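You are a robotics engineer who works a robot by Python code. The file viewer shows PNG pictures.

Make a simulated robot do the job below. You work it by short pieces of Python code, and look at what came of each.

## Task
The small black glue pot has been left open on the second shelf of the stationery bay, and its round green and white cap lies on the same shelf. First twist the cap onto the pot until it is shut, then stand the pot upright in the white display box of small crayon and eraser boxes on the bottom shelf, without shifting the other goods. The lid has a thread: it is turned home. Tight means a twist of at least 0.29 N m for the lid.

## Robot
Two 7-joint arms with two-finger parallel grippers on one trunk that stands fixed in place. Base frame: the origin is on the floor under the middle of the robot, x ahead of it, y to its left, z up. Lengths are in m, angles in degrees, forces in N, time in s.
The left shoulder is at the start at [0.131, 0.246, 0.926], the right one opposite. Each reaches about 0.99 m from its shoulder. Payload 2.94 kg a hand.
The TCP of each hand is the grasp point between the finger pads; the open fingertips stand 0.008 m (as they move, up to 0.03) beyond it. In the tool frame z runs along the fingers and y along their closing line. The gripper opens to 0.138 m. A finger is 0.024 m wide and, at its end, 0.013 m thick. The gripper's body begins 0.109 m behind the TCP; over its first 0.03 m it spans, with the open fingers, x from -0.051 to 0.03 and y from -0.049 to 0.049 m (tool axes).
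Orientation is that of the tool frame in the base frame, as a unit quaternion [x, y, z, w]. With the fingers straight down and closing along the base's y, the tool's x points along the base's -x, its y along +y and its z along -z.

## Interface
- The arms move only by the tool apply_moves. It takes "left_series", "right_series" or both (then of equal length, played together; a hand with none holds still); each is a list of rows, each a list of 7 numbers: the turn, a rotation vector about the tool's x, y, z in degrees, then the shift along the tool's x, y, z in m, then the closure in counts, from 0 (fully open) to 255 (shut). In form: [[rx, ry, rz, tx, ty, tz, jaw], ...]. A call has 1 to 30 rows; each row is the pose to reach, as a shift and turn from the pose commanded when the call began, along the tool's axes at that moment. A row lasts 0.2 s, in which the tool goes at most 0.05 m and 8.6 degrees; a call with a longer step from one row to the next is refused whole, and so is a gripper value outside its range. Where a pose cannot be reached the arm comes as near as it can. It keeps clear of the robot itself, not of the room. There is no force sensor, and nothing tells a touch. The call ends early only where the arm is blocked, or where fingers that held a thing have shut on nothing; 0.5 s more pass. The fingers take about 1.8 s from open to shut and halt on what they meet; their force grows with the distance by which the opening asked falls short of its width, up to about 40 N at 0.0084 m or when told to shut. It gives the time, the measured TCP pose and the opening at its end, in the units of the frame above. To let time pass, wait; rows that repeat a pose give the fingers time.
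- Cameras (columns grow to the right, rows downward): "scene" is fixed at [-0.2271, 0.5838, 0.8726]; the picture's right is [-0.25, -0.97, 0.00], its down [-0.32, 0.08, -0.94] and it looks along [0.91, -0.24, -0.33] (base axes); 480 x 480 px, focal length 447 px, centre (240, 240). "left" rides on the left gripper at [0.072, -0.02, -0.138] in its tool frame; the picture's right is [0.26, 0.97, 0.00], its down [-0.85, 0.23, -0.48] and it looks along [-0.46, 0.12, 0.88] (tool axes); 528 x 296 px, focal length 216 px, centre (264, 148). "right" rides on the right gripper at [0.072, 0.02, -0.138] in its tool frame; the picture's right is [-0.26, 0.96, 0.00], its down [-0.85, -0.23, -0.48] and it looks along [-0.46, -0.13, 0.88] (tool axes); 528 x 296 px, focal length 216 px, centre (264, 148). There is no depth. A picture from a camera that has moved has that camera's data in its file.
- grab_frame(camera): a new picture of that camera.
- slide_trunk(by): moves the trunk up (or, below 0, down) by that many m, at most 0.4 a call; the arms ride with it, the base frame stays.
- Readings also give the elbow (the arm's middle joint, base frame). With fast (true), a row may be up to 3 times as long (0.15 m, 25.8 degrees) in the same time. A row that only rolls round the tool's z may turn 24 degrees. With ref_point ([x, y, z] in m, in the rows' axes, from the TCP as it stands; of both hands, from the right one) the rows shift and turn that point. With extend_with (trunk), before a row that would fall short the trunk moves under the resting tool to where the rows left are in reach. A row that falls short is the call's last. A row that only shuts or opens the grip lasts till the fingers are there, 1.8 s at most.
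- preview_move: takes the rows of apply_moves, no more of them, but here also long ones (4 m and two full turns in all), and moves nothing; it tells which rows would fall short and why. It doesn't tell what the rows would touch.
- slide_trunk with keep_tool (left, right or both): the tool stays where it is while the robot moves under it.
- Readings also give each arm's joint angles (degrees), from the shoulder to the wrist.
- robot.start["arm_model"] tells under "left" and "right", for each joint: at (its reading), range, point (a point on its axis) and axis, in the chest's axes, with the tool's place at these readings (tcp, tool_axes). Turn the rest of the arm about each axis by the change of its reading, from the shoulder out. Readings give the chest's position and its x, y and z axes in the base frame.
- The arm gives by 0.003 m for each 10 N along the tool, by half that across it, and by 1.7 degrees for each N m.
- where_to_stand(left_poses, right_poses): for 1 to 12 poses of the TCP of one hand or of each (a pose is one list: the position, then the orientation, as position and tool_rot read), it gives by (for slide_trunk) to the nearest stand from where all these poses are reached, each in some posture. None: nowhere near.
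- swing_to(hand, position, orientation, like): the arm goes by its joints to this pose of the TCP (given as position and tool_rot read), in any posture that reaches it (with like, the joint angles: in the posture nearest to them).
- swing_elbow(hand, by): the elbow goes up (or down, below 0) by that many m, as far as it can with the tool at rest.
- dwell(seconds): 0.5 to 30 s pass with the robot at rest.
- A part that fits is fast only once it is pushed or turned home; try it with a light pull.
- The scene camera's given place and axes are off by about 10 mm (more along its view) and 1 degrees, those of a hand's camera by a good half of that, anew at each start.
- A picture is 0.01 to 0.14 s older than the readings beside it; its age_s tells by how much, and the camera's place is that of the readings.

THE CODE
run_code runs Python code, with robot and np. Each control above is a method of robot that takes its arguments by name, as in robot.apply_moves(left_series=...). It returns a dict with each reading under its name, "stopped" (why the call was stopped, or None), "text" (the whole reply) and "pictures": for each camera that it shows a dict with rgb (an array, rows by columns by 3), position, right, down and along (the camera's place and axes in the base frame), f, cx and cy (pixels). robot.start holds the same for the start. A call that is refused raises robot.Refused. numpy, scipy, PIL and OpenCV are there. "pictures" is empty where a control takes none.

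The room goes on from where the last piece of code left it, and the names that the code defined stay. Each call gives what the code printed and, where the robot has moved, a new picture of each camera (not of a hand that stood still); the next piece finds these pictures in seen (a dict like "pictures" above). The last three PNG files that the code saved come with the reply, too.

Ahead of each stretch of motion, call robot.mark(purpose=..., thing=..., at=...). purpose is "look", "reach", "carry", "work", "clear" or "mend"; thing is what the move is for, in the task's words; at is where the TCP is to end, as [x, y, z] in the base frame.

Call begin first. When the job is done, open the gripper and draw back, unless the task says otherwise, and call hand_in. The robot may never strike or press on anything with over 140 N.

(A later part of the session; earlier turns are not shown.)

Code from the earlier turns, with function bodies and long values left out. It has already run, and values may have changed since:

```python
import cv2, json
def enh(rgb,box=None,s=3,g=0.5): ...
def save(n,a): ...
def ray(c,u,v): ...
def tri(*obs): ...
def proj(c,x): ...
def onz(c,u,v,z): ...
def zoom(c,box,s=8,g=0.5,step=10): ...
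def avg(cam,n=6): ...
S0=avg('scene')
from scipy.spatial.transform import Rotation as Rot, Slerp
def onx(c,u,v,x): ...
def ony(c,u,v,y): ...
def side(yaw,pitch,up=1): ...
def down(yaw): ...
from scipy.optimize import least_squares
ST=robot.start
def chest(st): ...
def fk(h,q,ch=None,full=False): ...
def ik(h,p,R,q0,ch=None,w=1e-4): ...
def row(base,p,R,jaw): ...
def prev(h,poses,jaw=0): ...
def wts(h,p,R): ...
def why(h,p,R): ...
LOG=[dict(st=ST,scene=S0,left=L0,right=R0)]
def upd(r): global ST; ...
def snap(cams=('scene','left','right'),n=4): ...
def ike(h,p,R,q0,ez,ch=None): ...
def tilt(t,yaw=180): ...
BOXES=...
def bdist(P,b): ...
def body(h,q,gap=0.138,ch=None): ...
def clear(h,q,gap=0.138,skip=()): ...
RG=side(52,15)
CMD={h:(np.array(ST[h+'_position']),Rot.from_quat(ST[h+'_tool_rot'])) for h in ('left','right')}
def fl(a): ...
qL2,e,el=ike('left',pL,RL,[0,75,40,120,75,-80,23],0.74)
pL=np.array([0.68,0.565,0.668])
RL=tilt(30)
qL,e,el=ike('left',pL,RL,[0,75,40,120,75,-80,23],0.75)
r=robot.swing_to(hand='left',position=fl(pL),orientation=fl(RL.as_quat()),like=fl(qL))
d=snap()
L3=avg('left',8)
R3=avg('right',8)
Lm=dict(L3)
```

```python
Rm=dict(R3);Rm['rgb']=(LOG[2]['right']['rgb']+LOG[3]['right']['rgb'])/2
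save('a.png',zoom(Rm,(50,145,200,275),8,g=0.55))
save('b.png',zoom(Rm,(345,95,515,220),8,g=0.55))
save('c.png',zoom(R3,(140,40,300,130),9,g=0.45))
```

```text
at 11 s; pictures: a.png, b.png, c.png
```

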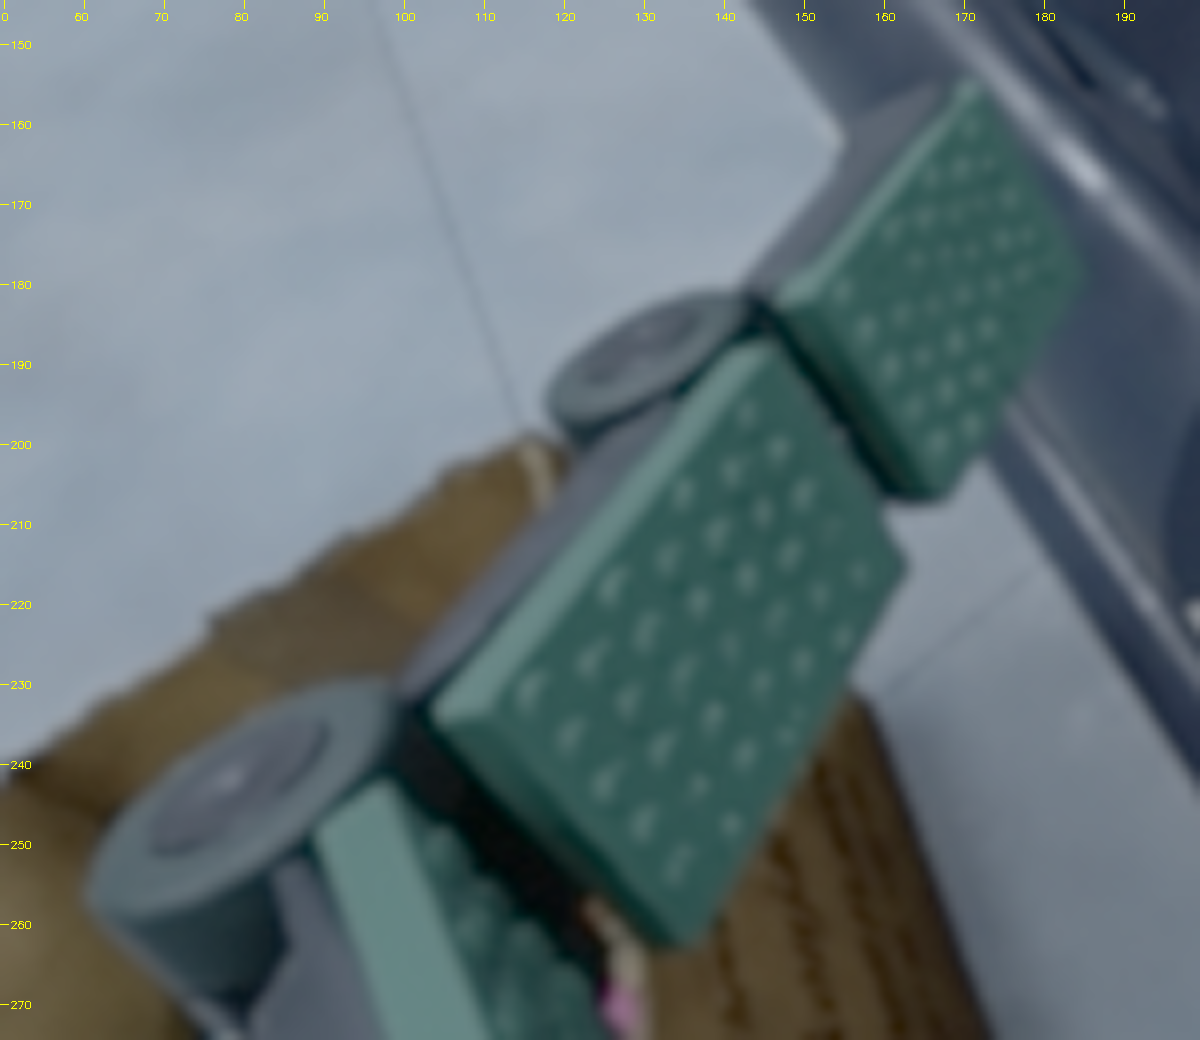

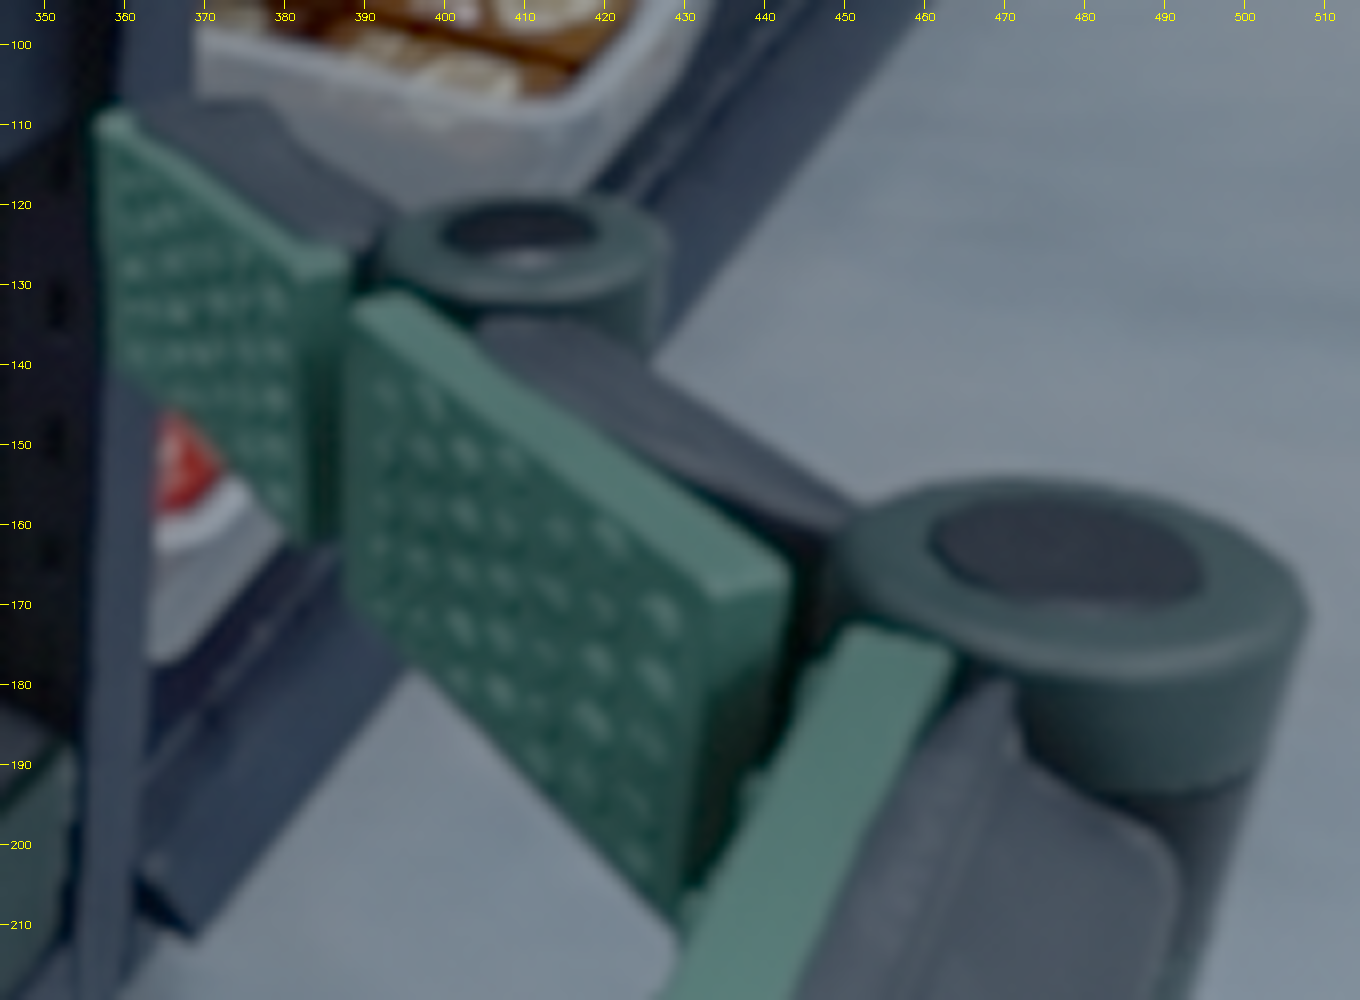

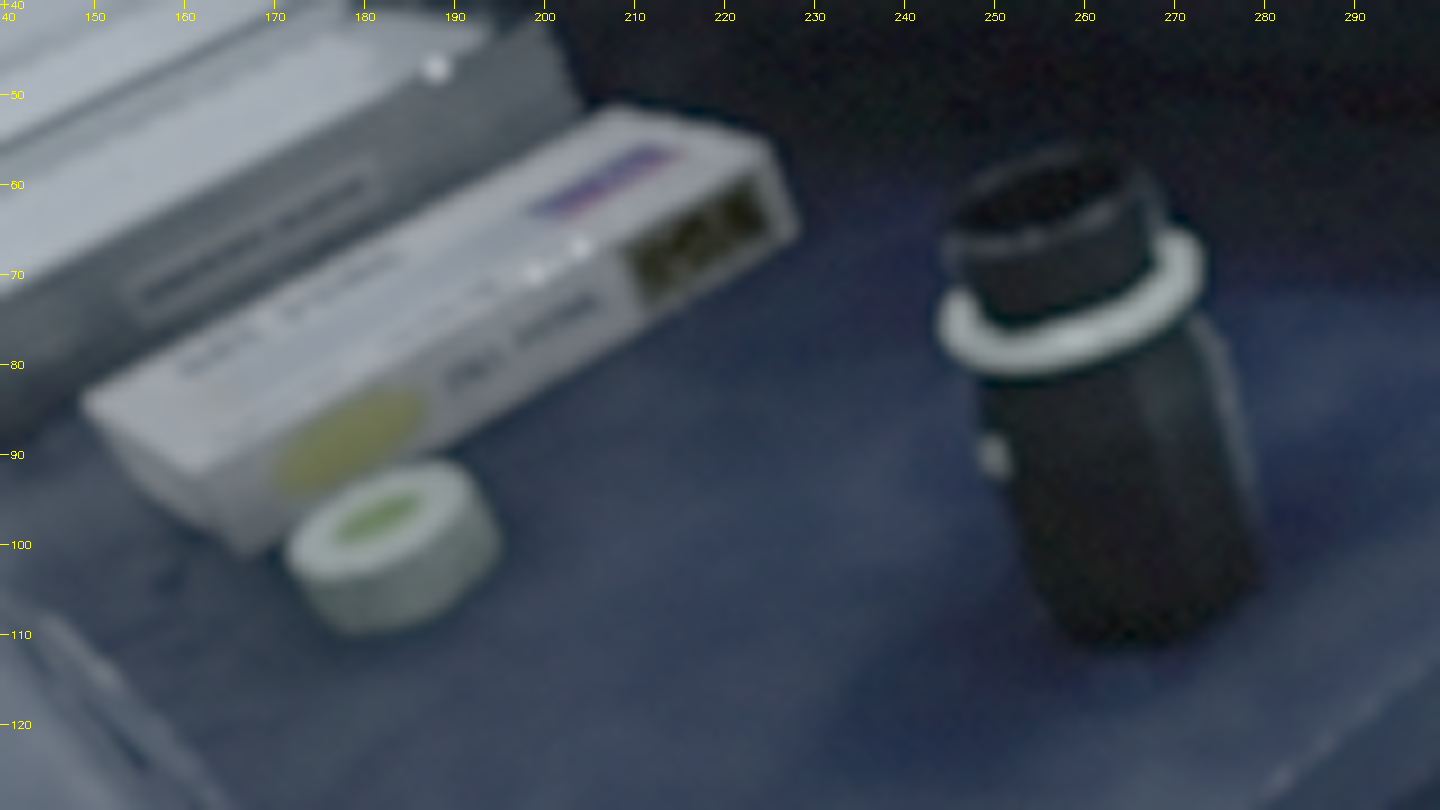

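```python
L2=LOG[2]['left'];R1=LOG[1]['right']
save('a.png',zoom(L2,(125,70,295,255),7,g=0.55))
save('b.png',zoom(R3,(185,145,375,296),7,g=0.5))
save('c.png',zoom(L3,(20,0,280,110),6,g=0.45))
```

```text
at 11 s; pictures: a.png, b.png, c.png
```

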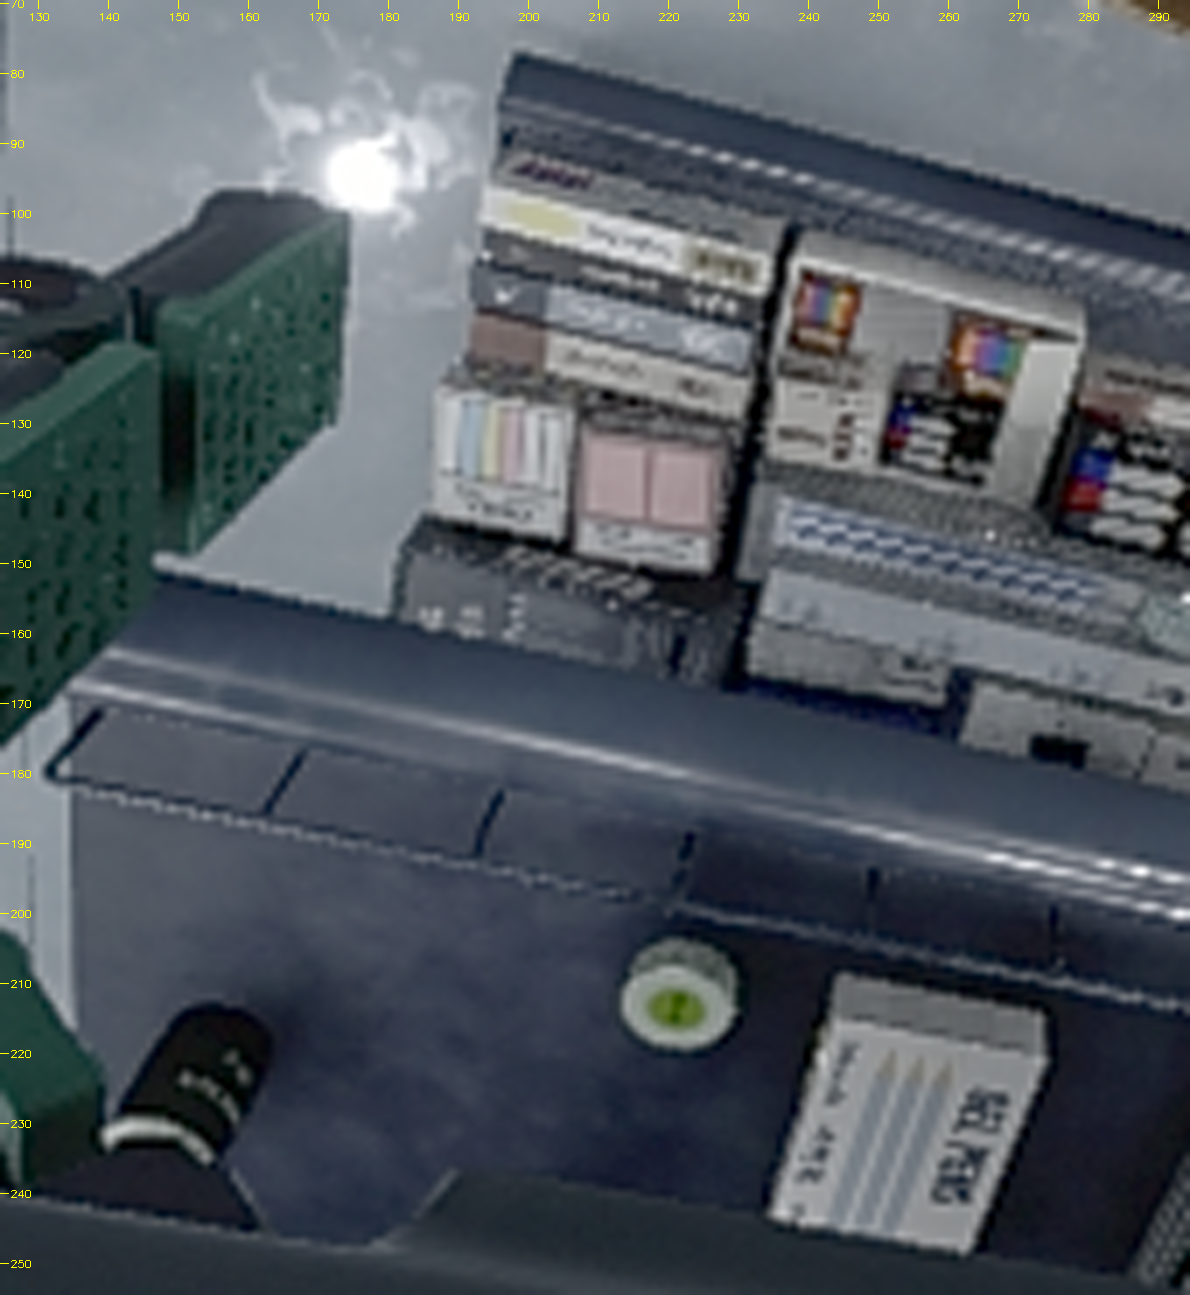

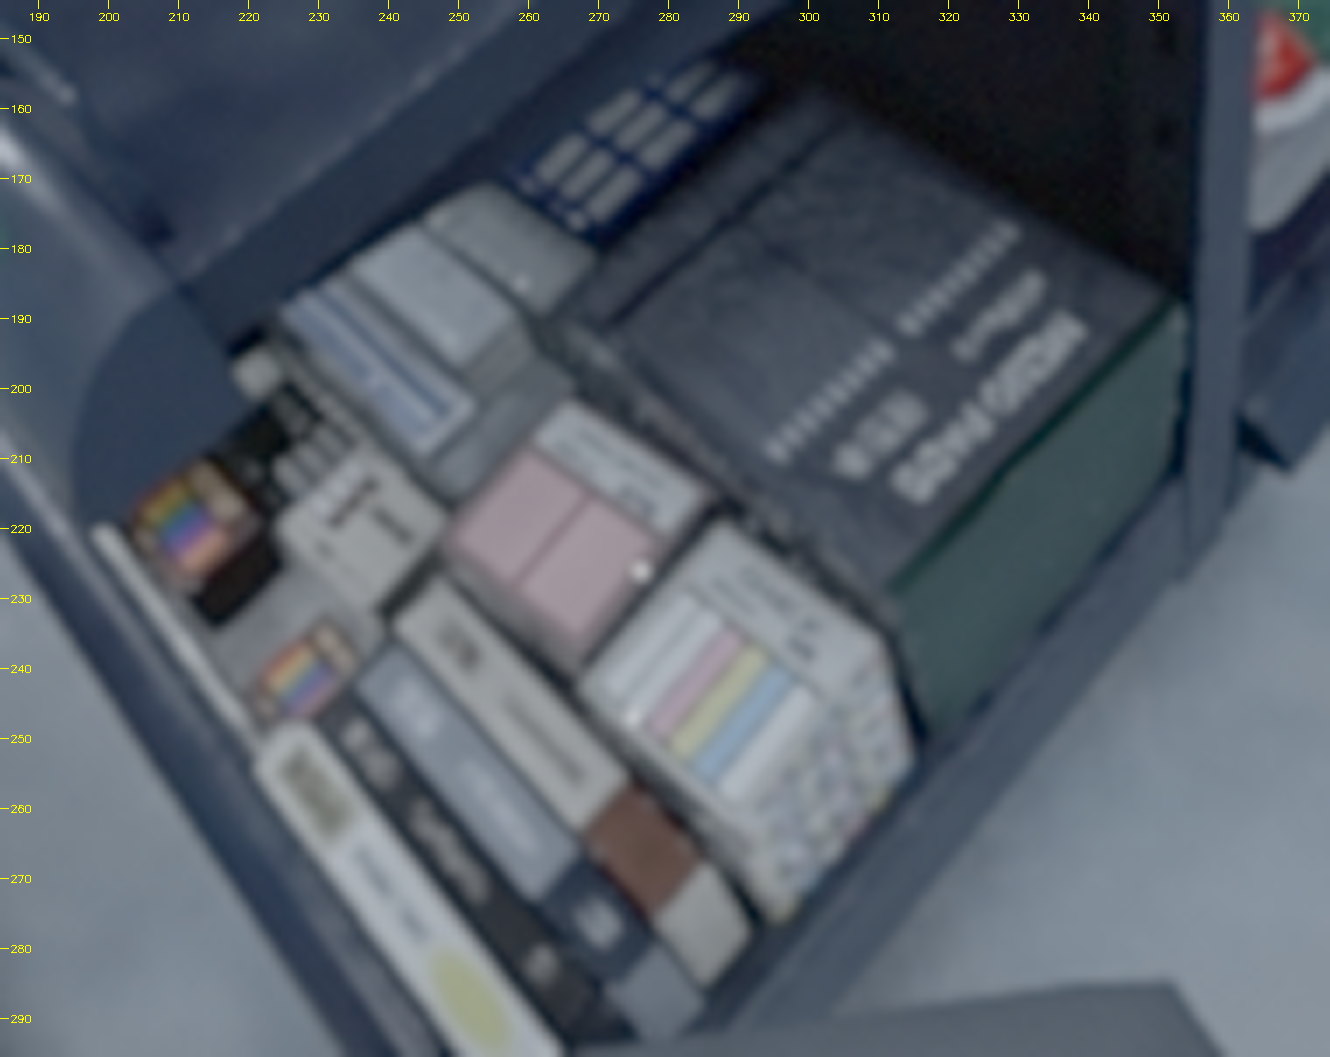

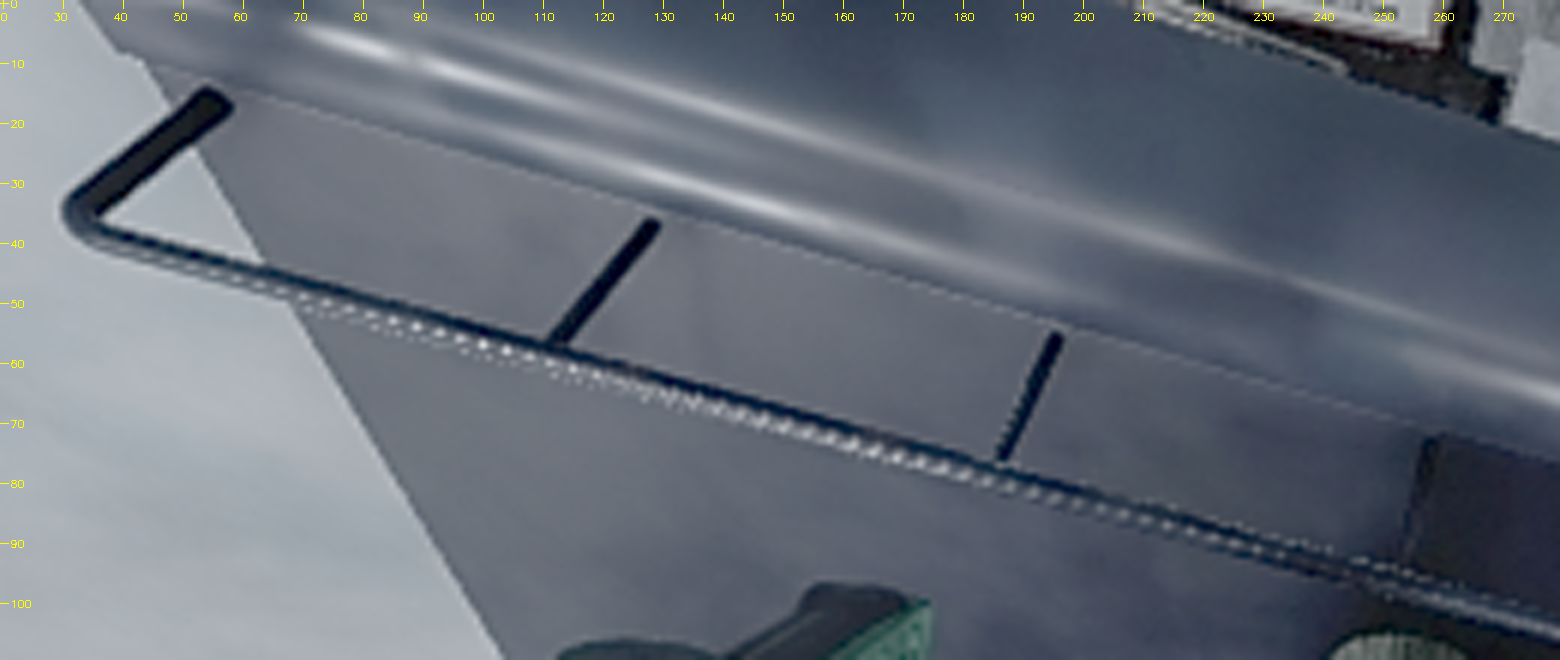

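```python
save('a.png',zoom(R1,(315,0,465,140),8,g=0.6))
save('b.png',zoom(S0,(55,185,155,245),12,g=0.5))
save('c.png',zoom(LOG[2]['scene'],(230,150,350,220),11,g=0.5))
```

```text
at 11 s; pictures: a.png, b.png, c.png
```

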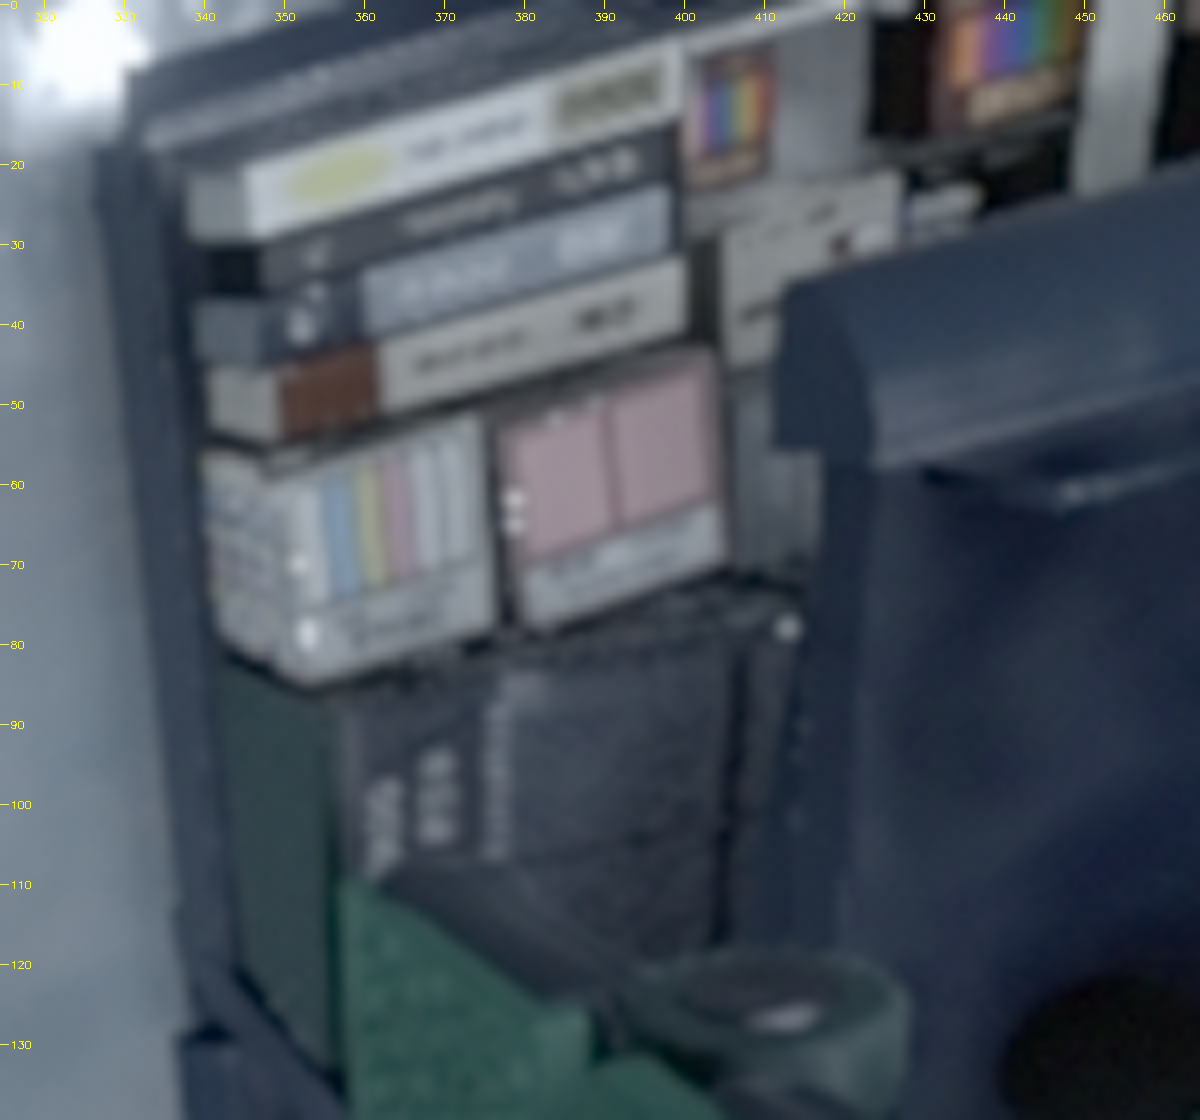

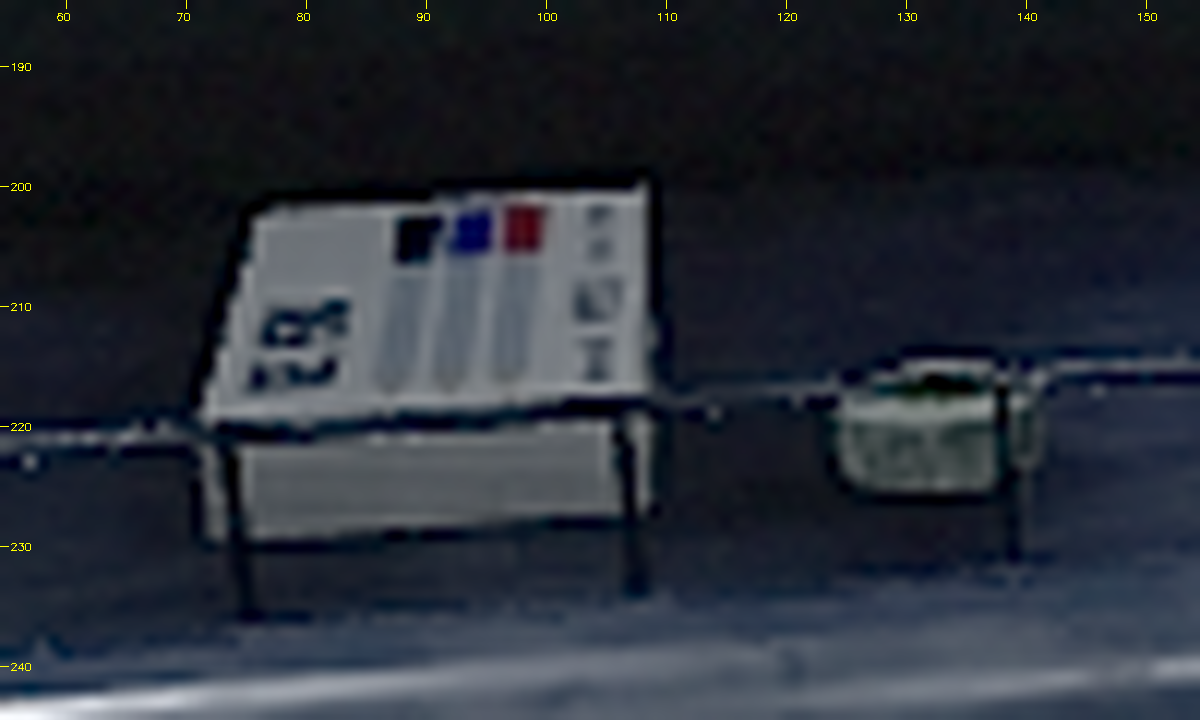

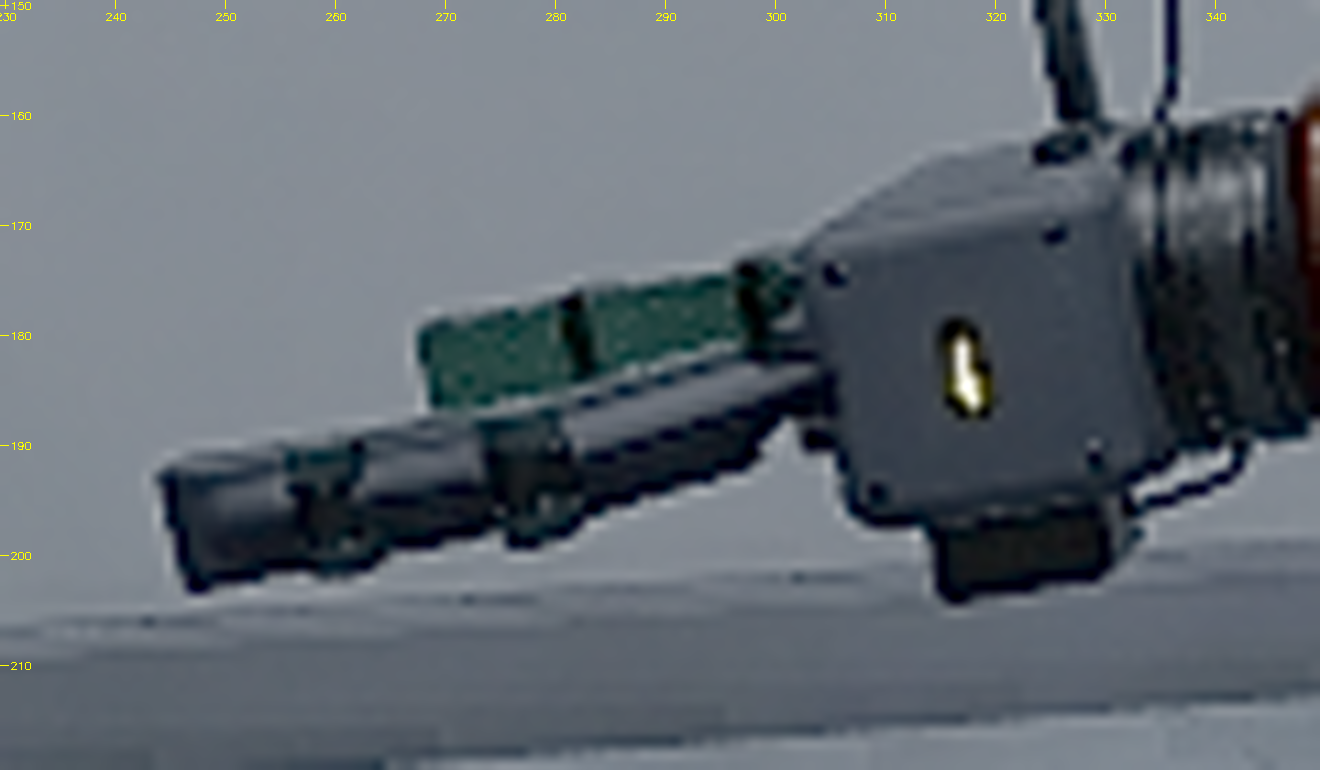

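```python
OBS=[]  # (view,name,u,v,sigma)
def add(view,b,s,sig=0.5,**kw):
    for k,(X,Y) in kw.items(): OBS.append((view,k,b[0]+X/s,b[1]+Y/s,sig))
Sv=('scene',0)
add(Sv,(100,160),8,f0=(1017,520),f1=(791,542),f2=(556,560),f3=(316,578),pot=(772,188))
add(Sv,(55,185),12,cap=(935,383),gBR=(650,187),gBL=(252,207),gFRb=(652,513),gFLb=(207,543),f4=(636,597),f5=(250,620))
add(Sv,(60,330),6,pink=(697,158),brown=(937,262),yellow=(955,372),olive=(708,414),bFR=(603,481),bFL=(160,557),c1=(1105,668))
add(('left',0),(140,120),8,cap=(697,564),pot=(164,735),f0=(131,258),f1=(329,298),f2=(523,342),f3=(710,386),f4=(893,424),f5=(1075,462),gBR=(760,880),gBL=(955,917),gFRb=(858,531),gFLb=(1067,570),gFRt=(846,568),gFLt=(1066,608),pink=(651,80))
add(('left',0),(220,80),14,bFR=(285,280),bFL=(822,420))
add(('left',2),(125,70),7,cap=(676,1009),f0=(101,710),f1=(304,751),f2=(501,791),f3=(690,831),f4=(874,868),f5=(1054,905),gFRb=(838,972),gFLb=(1045,1012),gFRt=(829,1016),gFLt=(1047,1057),pink=(648,481),brown=(508,343),yellow=(542,217),olive=(722,265),bFR=(793,257),bFL=(1083,326),c1=(515,52))
add(('left',3),(225,85),8,cap=(223,313),gFRb=(590,265),gFLb=(1025,376),gFRt=(581,368),gFLt=(1042,475),gBR=(327,762),gBL=(648,835),f4=(729,35),f5=(1160,160))
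add(('left',3),(20,0),6,f0=(220,97),f1=(654,222),f2=(1057,335),f3=(1432,440))
add(('right',0),(390,20),8,cap=(1001,338))
add(('right',0),(390,20),8,1.2,f0=(80,283),f1=(362,208),f2=(657,128),f3=(970,47))
add(('right',0),(310,0),8,yellow=(303,192),olive=(538,123),brown=(296,385),pink=(548,447))
add(('right',1),(315,0),8,yellow=(338,175),olive=(608,97),brown=(328,390),pink=(612,460))
add(('right',3),(140,40),9,cap=(378,519),pot=(1045,197),gBR=(765,143),gBL=(615,103),gFLt=(82,402),gFRt=(192,470),gFRb=(245,557))
add(('right',3),(185,145),7,pink=(551,540),brown=(640,848),yellow=(470,1000),olive=(315,795),f0=(157,232))
FO=[] # view, hand, side, name,u,v
def addf(view,hand,sd,b,s,sig=0.6,**kw):
    for k,(X,Y) in kw.items(): FO.append((view,hand,sd,k,b[0]+X/s,b[1]+Y/s,sig))
addf(('left',0),'left',-1,(35,85),8,tT=(1118,126),tB=(1106,362),dT=(945,243),dB=(943,512),mT=(897,290),mB=(893,565),nT=(592,503),k1=(738,207),k2=(266,468))
addf(('left',0),'left',1,(320,135),8,tT=(263,88),tB=(162,272),dT=(412,272),dB=(287,470),mT=(453,315),mB=(320,522),nT=(703,630),nB=(520,860),k1=(565,318),k2=(932,698))
addf(('right',3),'right',-1,(50,145),8,tT=(978,80),tB=(1088,272),dT=(815,300),dB=(945,502),mT=(772,348),mB=(910,565),nT=(482,718),nB=(688,948),k1=(645,350),k2=(238,787))
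addf(('right',3),'right',1,(345,95),8,tT=(95,122),tB=(108,372),dT=(305,268),dB=(303,545),mT=(352,312),mB=(345,603),nT=(712,592),nB=(675,930),k1=(518,232),k2=(1067,555))
addf(('scene',2),'right',1,(230,150),11,tT=(418,325))
addf(('left',2),'right',1,(0,0),3,1.0,tT=(168,652),tB=(190,622))
def pose(i,h): s=LOG[i]['st'];return np.array(s[h+'_position']),Rot.from_quat(s[h+'_tool_rot'])
def camR(c): return Rot.from_matrix(np.c_[c['right'],c['down'],c['along']])
for h in ('left','right'):
    for i in range(4):
        p,R=pose(i,h);c=LOG[i][h]
        print(h,i,R.inv().apply(c['position']-p).round(4),np.degrees((R.inv()*camR(c)).as_rotvec()).round(2))
print(robot.grab_frame(camera='left')['text'])
```

```text
left 0 [ 0.0741 -0.0206 -0.1368] [-24.25 -18.45  73.22]
left 1 [ 0.0731 -0.0189 -0.1374] [-24.33 -18.49  73.16]
left 2 [ 0.0733 -0.0215 -0.1378] [-24.32 -18.32  73.02]
left 3 [ 0.0733 -0.0186 -0.1376] [-24.33 -18.39  73.1 ]
right 0 [ 0.0718  0.0209 -0.1378] [-19.8  -25.87 102.73]
right 1 [ 0.0729  0.0216 -0.1382] [-19.79 -25.9  102.85]
right 2 [ 0.0718  0.0192 -0.1391] [-19.93 -25.92 102.89]
right 3 [ 0.0737  0.0192 -0.14  ] [-19.87 -25.97 102.98]
taken
at 11 s; pictures: none, as the robot has not moved
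```

```python
MT={'left':np.array([0.072,-0.02,-0.138]),'right':np.array([0.072,0.02,-0.138])}
MR={h:Rot.concatenate([pose(i,h)[1].inv()*camR(LOG[i][h]) for i in range(4)]).mean() for h in MT}
def cpose(c,h):
    R=camR(c)*MR[h].inv();return c['position']-R.apply(MT[h]),R
for h in MT:
    for i in range(4): print(h,i,cpose(LOG[i][h],h)[0].round(4),pose(i,h)[0],fk(h,LOG[i]['st'][h+'_joint angles'],chest(LOG[i]['st']))[0].round(4))
GN=['w','zt','zd','zm','zn','hy','k1x','k1y','k1z','k2x','k2y','k2z']
G0=np.array([0.012,0.008,-0.022,-0.028,-0.062,0.069,0.014,0.079,-0.025,0.015,0.079,-0.07]);GS=np.array([0.0006,0.0007]+[0.01]*3+[0.0005]+[0.01]*6)
def fpt(g,sd,k):
    g=dict(zip(GN,g))
    if k[0]=='k': return np.array([g[k+'x'],sd*g[k+'y'],g[k+'z']])
    return np.array([g['w']*(1 if k[1]=='T' else -1),sd*g['hy'],g['z'+k[0]]])
def corr(c,e):
    R=camR(c);M=(R*Rot.from_rotvec(e[3:])).as_matrix();o=dict(c)
    o['position']=c['position']+R.apply(e[:3]);o['right'],o['down'],o['along']=M.T;return o
def BA():
    names=sorted({o[1] for o in OBS});views=sorted({o[0] for o in OBS if o[0][0]!='scene'})
    X0=np.array([tri(*[(LOG[o[0][1]][o[0][0]],o[2],o[3]) for o in OBS if o[1]==n])[0] for n in names])
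    def unpack(x):
        E=dict(zip(('scene','left','right'),x[:18].reshape(3,6)));g=x[18:30];V=dict(zip(views,x[30:30+6*len(views)].reshape(-1,6)));X=dict(zip(names,x[30+6*len(views):].reshape(-1,3)));return E,g,V,X
    def f(x):
        E,g,V,X=unpack(x);r=[]
        C={v:corr(corr(LOG[v[1]][v[0]],E[v[0]]),V[v]) for v in views};cs=corr(S0,E['scene'])
        for v,n,u,w,s in OBS: r+=list((proj(C.get(v,cs),X[n])-(u,w))/s)
        TC={}
        for v,h,sd,k,u,w,s in FO:
            if (v,h) not in TC: TC[v,h]=cpose(LOG[v[1]][h],h),(corr(LOG[v[1]][h],E[h]) if v[0]==h else C.get(v,cs))
            (p,R),c=TC[v,h];r+=list((proj(c,p+R.apply(fpt(g,sd,k)))-(u,w))/s)
        r+=list(E['scene']/np.r_[.008,.008,.015,[.012]*3])
        for h in MT: r+=list(E[h]/np.r_[.005,.005,.008,[.007]*3])
        r+=list((g-G0)/GS)
        for v in views:r+=list(V[v]/np.r_[[.0006]*3,[.0012]*3])
        zs=np.array([X[n][2] for n in ('f0','f1','f2','f3','f4','f5','gFRb','gFLb')]);r+=list((zs-zs.mean())/0.001)
        return np.array(r)
    s=least_squares(f,np.r_[np.zeros(18),G0,np.zeros(6*len(views)),X0.ravel()],loss='soft_l1',f_scale=1.5,x_scale=0.005)
    return unpack(s.x),s
(E,G,V,X),sol=BA()
print('rms',np.sqrt(np.mean(sol.fun**2)))
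for k in E:print(k,(E[k][:3]*1000).round(1),np.degrees(E[k][3:]).round(2))
print(dict(zip(GN,G.round(4))))
for k in X:print(k,X[k].round(4))
rr=sol.fun[:2*(len(OBS)+len(FO))].reshape(-1,2)
for o,e in zip(OBS+FO,rr):
    if np.linalg.norm(e)>2:print(o[:4],e.round(1))
```

```text
left 0 [0.4263 0.5746 0.9193] [0.4284 0.5754 0.9206] [0.4267 0.5753 0.9208]
left 1 [0.4272 0.5761 0.8325] [0.4281 0.5751 0.8331] [0.4273 0.5759 0.8331]
left 2 [0.426  0.575  0.8314] [0.4275 0.5762 0.8317] [0.4264 0.5762 0.8321]
left 3 [0.6787 0.5665 0.6663] [0.6796 0.565  0.6673] [0.6789 0.5641 0.669 ]
right 0 [0.6668 0.103  0.89  ] [0.6667 0.102  0.8903] [0.6666 0.1016 0.8904]
right 1 [0.667  0.1037 0.8008] [0.6681 0.1021 0.8007] [0.6672 0.1025 0.8026]
right 2 [0.7262 0.2723 0.6444] [0.7275 0.2728 0.6445] [0.7268 0.2725 0.6447]
right 3 [0.7257 0.272  0.6453] [0.7274 0.2727 0.6432] [0.7266 0.2714 0.6449]
rms 0.7809179300923973
scene [ 4.4 -0.5  6.5] [ 0.23  0.52 -0.02]
left [-1.   5.3 -3.9] [0.05 0.22 0.17]
right [-0.4 -1.1  2.9] [ 0.54 -0.1  -0.46]
{'w': np.float64(0.0113), 'zt': np.float64(0.0077), 'zd': np.float64(-0.0257), 'zm': np.float64(-0.0327), 'zn': np.float64(-0.0659), 'hy': np.float64(0.0695), 'k1x': np.float64(0.0115), 'k1y': np.float64(0.0824), 'k1z': np.float64(-0.0282), 'k2x': np.float64(0.0122), 'k2y': np.float64(0.0828), 'k2z': np.float64(-0.0689)}
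bFL [0.624  0.6957 0.1732]
bFR [0.627  0.5337 0.1699]
brown [0.7104 0.3894 0.1836]
c1 [0.582  0.3503 0.0778]
cap [0.7586 0.5606 0.5908]
f0 [0.6936 0.3626 0.5767]
f1 [0.6944 0.4248 0.5759]
f2 [0.694  0.4882 0.576 ]
f3 [0.6938 0.5515 0.5761]
f4 [0.6934 0.6144 0.576 ]
f5 [0.6933 0.6777 0.5764]
gBL [0.8975 0.6895 0.5991]
gBR [0.8965 0.6124 0.5985]
gFLb [0.7416 0.6884 0.5761]
gFLt [0.7395 0.6875 0.5978]
gFRb [0.7412 0.6133 0.5768]
gFRt [0.7407 0.6122 0.5985]
olive [0.6365 0.4943 0.1848]
pink [0.759  0.4813 0.2175]
pot [0.8299 0.4049 0.6439]
yellow [0.6366 0.3977 0.185 ]
(('scene', 0), 'bFR', 160.5, 410.1666666666667) [ 2.1 -0.1]
(('left', 0), 'left', -1, 'tT') [-1.1 -1.7]
(('left', 0), 'left', -1, 'tB') [-2.2 -3.6]
(('left', 0), 'left', -1, 'nT') [1.1 3.1]
(('left', 0), 'left', 1, 'tB') [ 0.9 -2. ]
(('right', 3), 'right', -1, 'tB') [-2.5 -0.8]
(('right', 3), 'right', 1, 'tT') [ 3.3 -1. ]
(('right', 3), 'right', 1, 'tB') [ 3.7 -4.7]
(('right', 3), 'right', 1, 'nB') [-1.8  2.3]
at 11 s; pictures: none, as the robot has not moved
```

```python
GN=['wt','wd','wm','zt','zd','zm','zn','yt','yd','ym','yn','k1x','k1y','k1z','k2x','k2y','k2z']
G0=np.array([0.0115,0.0115,0.0115,0.008,-0.025,-0.032,-0.066,0.069,0.0695,0.0695,0.0695,0.012,0.082,-0.028,0.012,0.082,-0.069]);GS=np.array([0.001]*3+[0.0005]+[0.01]*3+[0.0005,0.001,0.001,0.001]+[0.01]*6)
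def fpt(g,sd,k):
    g=dict(zip(GN,g));g['wn']=g['wm']
    if k[0]=='k': return np.array([g[k+'x'],sd*g[k+'y'],g[k+'z']])
    return np.array([g['w'+k[0]]*(1 if k[1]=='T' else -1),sd*g['y'+k[0]],g['z'+k[0]]])
def BA():
    names=sorted({o[1] for o in OBS});views=sorted({o[0] for o in OBS if o[0][0]!='scene'});n0=18+len(G0)
    X0=np.array([tri(*[(LOG[o[0][1]][o[0][0]],o[2],o[3]) for o in OBS if o[1]==n])[0] for n in names])
    def unpack(x):
        E=dict(zip(('scene','left','right'),x[:18].reshape(3,6)));g=x[18:n0];V=dict(zip(views,x[n0:n0+6*len(views)].reshape(-1,6)));X=dict(zip(names,x[n0+6*len(views):].reshape(-1,3)));return E,g,V,X
    def f(x):
        E,g,V,X=unpack(x);r=[]
        C={v:corr(corr(LOG[v[1]][v[0]],E[v[0]]),V[v]) for v in views};cs=corr(S0,E['scene'])
        for v,n,u,w,s in OBS: r+=list((proj(C.get(v,cs),X[n])-(u,w))/s)
        TC={}
        for v,h,sd,k,u,w,s in FO:
            if (v,h) not in TC: TC[v,h]=cpose(LOG[v[1]][h],h),(corr(LOG[v[1]][h],E[h]) if v[0]==h else C.get(v,cs))
            (p,R),c=TC[v,h];r+=list((proj(c,p+R.apply(fpt(g,sd,k)))-(u,w))/s)
        r+=list(E['scene']/np.r_[.008,.008,.015,[.012]*3])
        for h in MT: r+=list(E[h]/np.r_[.004,.004,.006,[.007]*3])
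        r+=list((g-G0)/GS)
        for v in views:r+=list(V[v]/np.r_[[.0008]*3,[.0015]*3])
        zs=np.array([X[n][2] for n in ('f0','f1','f2','f3','f4','f5','gFRb','gFLb')]);r+=list((zs-zs.mean())/0.001)
        return np.array(r)
    s=least_squares(f,np.r_[np.zeros(18),G0,np.zeros(6*len(views)),X0.ravel()],loss='soft_l1',f_scale=1.5,x_scale=0.005)
    return unpack(s.x),s
(E,G,V,X),sol=BA()
print('rms',np.sqrt(np.mean(sol.fun**2)))
for k in E:print(k,(E[k][:3]*1000).round(1),np.degrees(E[k][3:]).round(2))
print(dict(zip(GN,G.round(4).tolist())))
for k in ('cap','pot','f0','f3','gFRb','gFRt'):print(k,X[k].round(4))
def cam(n,i):
    c=corr(LOG[i][n],E[n])
    return corr(c,V[n,i]) if (n,i) in V else c
def circ(c0,r,R=None,n=72):
    a=np.linspace(0,2*np.pi,n);P=np.c_[r*np.cos(a),r*np.sin(a),0*a]
    return np.array(c0)+(P if R is None else R.apply(P))
def over(c,box,s,curves,g=0.45):
    a=zoom(c,box,s,g)
    for P in curves:
        for u,v in proj(c,P): cv2.circle(a,(int((u-box[0])*s),int((v-box[1])*s)),1,(255,60,60),-1)
    return a
cp,pp=X['cap'],X['pot']
save('a.png',over(cam('left',3),(225,95,285,145),14,[circ(cp,0.0185),circ([*cp[:2],0.576],0.0185)]))
pc=[circ(pp,0.0155),circ([*pp[:2],0.576],0.0185),circ(pp-[0,0,0.015],0.019)]
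save('b.png',over(cam('right',3),(160,45,290,120),11,pc+[circ(cp,0.0185),circ([*cp[:2],0.576],0.0185)]))
cs=cam('scene',0)
print('3rd shelf lip bottom',ony(cs,236,43.5,0.355),'2nd lip',ony(cs,236,243.7,0.355))
save('c.png',over(cam('scene',3),(60,10,240,130),6,[[fk('left',ST['left_joint angles'],full=True)[2][5]],circ(fk('left',ST['left_joint angles'],full=True)[2][5],0.05,Rot.from_euler('y',90,degrees=True))]))
```

```text
rms 0.5571433836821355
scene [5.2 0.1 7.1] [ 0.26  0.47 -0.06]
left [-1.1  4.2 -3.6] [-0.07  0.21  0.12]
right [-0.4 -2.4  3.3] [ 0.39 -0.08 -0.45]
{'wt': 0.0118, 'wd': 0.0113, 'wm': 0.0113, 'zt': 0.0078, 'zd': -0.024, 'zm': -0.0312, 'zn': -0.0639, 'yt': 0.0686, 'yd': 0.0701, 'ym': 0.07, 'yn': 0.0709, 'k1x': 0.0115, 'k1y': 0.0832, 'k1z': -0.0264, 'k2x': 0.0124, 'k2y': 0.0836, 'k2z': -0.0674}
cap [0.7589 0.5606 0.5903]
pot [0.8302 0.405  0.6436]
f0 [0.6939 0.3626 0.5765]
f3 [0.6939 0.5514 0.5757]
gFRb [0.7416 0.6133 0.5762]
gFRt [0.7412 0.6122 0.5978]
3rd shelf lip bottom [0.6436 0.355  0.9405] 2nd lip [0.6424 0.355  0.5505]
at 11 s; pictures: a.png, b.png, c.png
```

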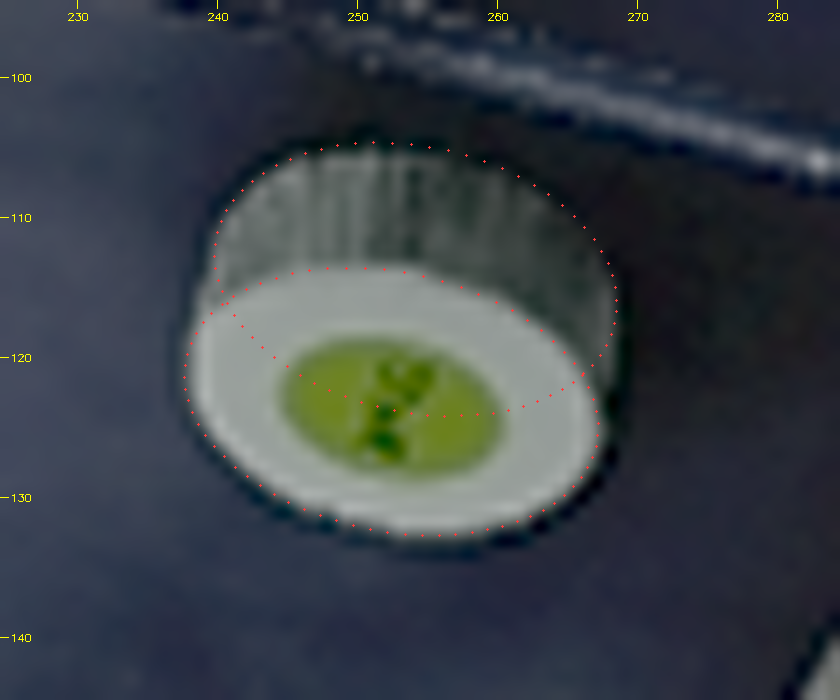

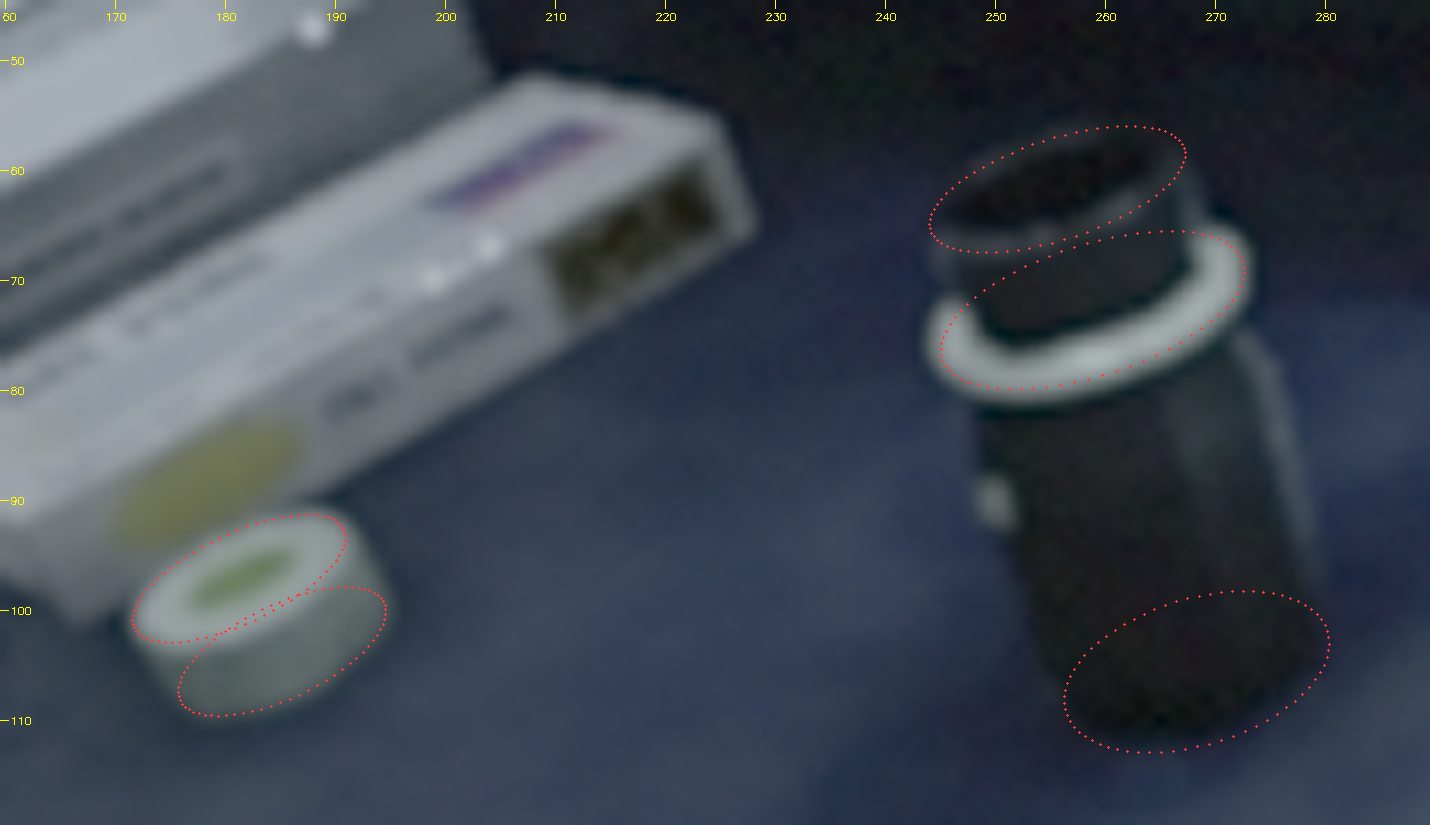

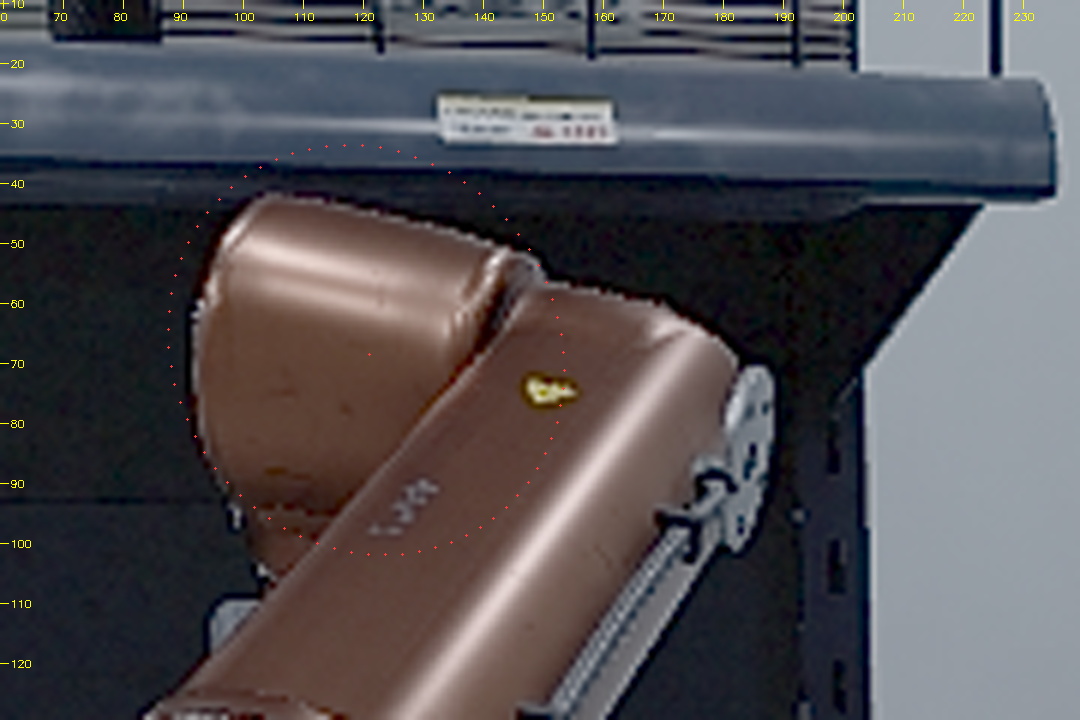

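```python
from scipy.interpolate import PchipInterpolator
BOXES['sh3']=([0.642,0.353,0.94],[1.03,1.3,1.15]);BOXES['sh2']=([0.642,0.353,0.545],[1.03,1.3,0.577]);BOXES['rail']=([0.691,0.36,0.57],[0.697,1.3,0.612])
JAW={'left':0,'right':0}
def path(h,wps,n,ts=None,ease=0.25):
    # wps: list of (p,R,jaw); smooth curve from the commanded pose
    p0,R0_=CMD[h];Ps=np.array([p0]+[w[0] for w in wps],float);Rs=Rot.concatenate([R0_]+[w[1] for w in wps]);J=[JAW[h]]+[w[2] for w in wps]
    if ts is None:
        d=[max(np.linalg.norm(Ps[i+1]-Ps[i]),0.25*(Rs[i].inv()*Rs[i+1]).magnitude(),1e-4) for i in range(len(wps))];ts=np.cumsum(d)/sum(d)
    ts=np.r_[0,ts];ts[-1]=1
    u=(np.arange(n)+.5)/n;v=np.minimum(1,np.minimum(u,1-u)/ease+0.15);s=np.clip(np.cumsum(v)/v.sum(),0,1)
    P=PchipInterpolator(ts,Ps)(s);R=Slerp(ts,Rs)(s);Jn=np.interp(s,ts,J)
    return [(P[i],R[i],float(round(Jn[i]))) for i in range(n)]
def rows(h,L):
    out=[];last=np.zeros(3)
    for p,R,j in L:
        r=row(CMD[h],p,R,j);rv=np.array(r[:3]);a=np.linalg.norm(rv)
        if a>1e-6:
            rv=min((rv+k*360*rv/a for k in (-1,0,1)),key=lambda x:np.linalg.norm(x-last))
        last=rv;out.append(fl(rv)+r[3:])
    return out
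def check(h,L,gap,skip=()):
    q=np.array(ST[h+'_joint angles']);out=[]
    for p,R,j in L:
        q,e=ik(h,p,R,q,w=1e-3);out.append(clear(h,q,gap if np.isscalar(gap) else gap(j),skip))
    print(h,'clearance',min(out),'end q',q.round())
    return out
def pv(**L): 
    t=robot.preview_move(**{h+'_series':rows(h,l) for h,l in L.items()})['text'];print(t);return 'every row is in reach' in t
def go(**L):
    r=robot.apply_moves(**{h+'_series':rows(h,l) for h,l in L.items()})
    for h,l in L.items(): CMD[h]=(np.array(l[-1][0]),l[-1][1]);JAW[h]=l[-1][2]
    upd(r)
    for h in CMD: print(h,'err mm',((np.array(r[h+'_position'])-CMD[h][0])*1000).round(1),'deg',np.degrees((Rot.from_quat(r[h+'_tool_rot'])*CMD[h][1].inv()).as_rotvec()).round(2))
    if r['stopped']: print(r['text'])
    return r
potc=np.array([0.8297,0.4052,0.600]);zg=RG.as_matrix()[:,2]
capc=np.array([0.7589,0.5607,0.609])
PRr=path('right',[(potc-zg*0.13+[0,0,0.008],RG,125),(potc-zg*0.06,RG,125)],12,ts=[0.5,1])
PLl=path('left',[([0.725,0.5615,0.656],tilt(25),145),([0.750,0.5607,0.633],tilt(14),145)],12,ts=[0.55,1])
gp=lambda j:0.138*(1-j/255)
print(check('right',PRr,gp));print(check('left',PLl,gp))
pv(left=PLl,right=PRr)
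```

```text
right clearance (0.016, 'rail', 'kn2') end q [105.  16. -91.  74. -12. -30. -78.]
[(0.04, 'rail', 'tip'), (0.034, 'rail', 'tip'), (0.029, 'rail', 'tip'), (0.026, 'rail', 'tip'), (0.028, 'rail', 'tip'), (0.03, 'rail', 'kn1'), (0.026, 'rail', 'kn1'), (0.023, 'rail', 'kn1'), (0.025, 'rail', 'kn2'), (0.018, 'rail', 'kn2'), (0.016, 'rail', 'kn2'), (0.016, 'rail', 'kn2')]
left clearance (0.001, 'sh3', 'fore0.0') end q [ 52.  84.  -7.  96.  80. -92.  21.]
[(0.04, 'rail', 'tip'), (0.035, 'rail', 'tip'), (0.03, 'rail', 'tip'), (0.022, 'sh3', 'fore0.0'), (0.015, 'sh3', 'fore0.0'), (0.009, 'sh3', 'fore0.0'), (0.003, 'sh3', 'fore0.0'), (0.001, 'sh3', 'fore0.0'), (0.002, 'sh3', 'fore0.0'), (0.004, 'sh3', 'fore0.0'), (0.006, 'sh3', 'fore0.0'), (0.008, 'sh3', 'fore0.0')]
every row is in reach
at 11 s; pictures: scene
```

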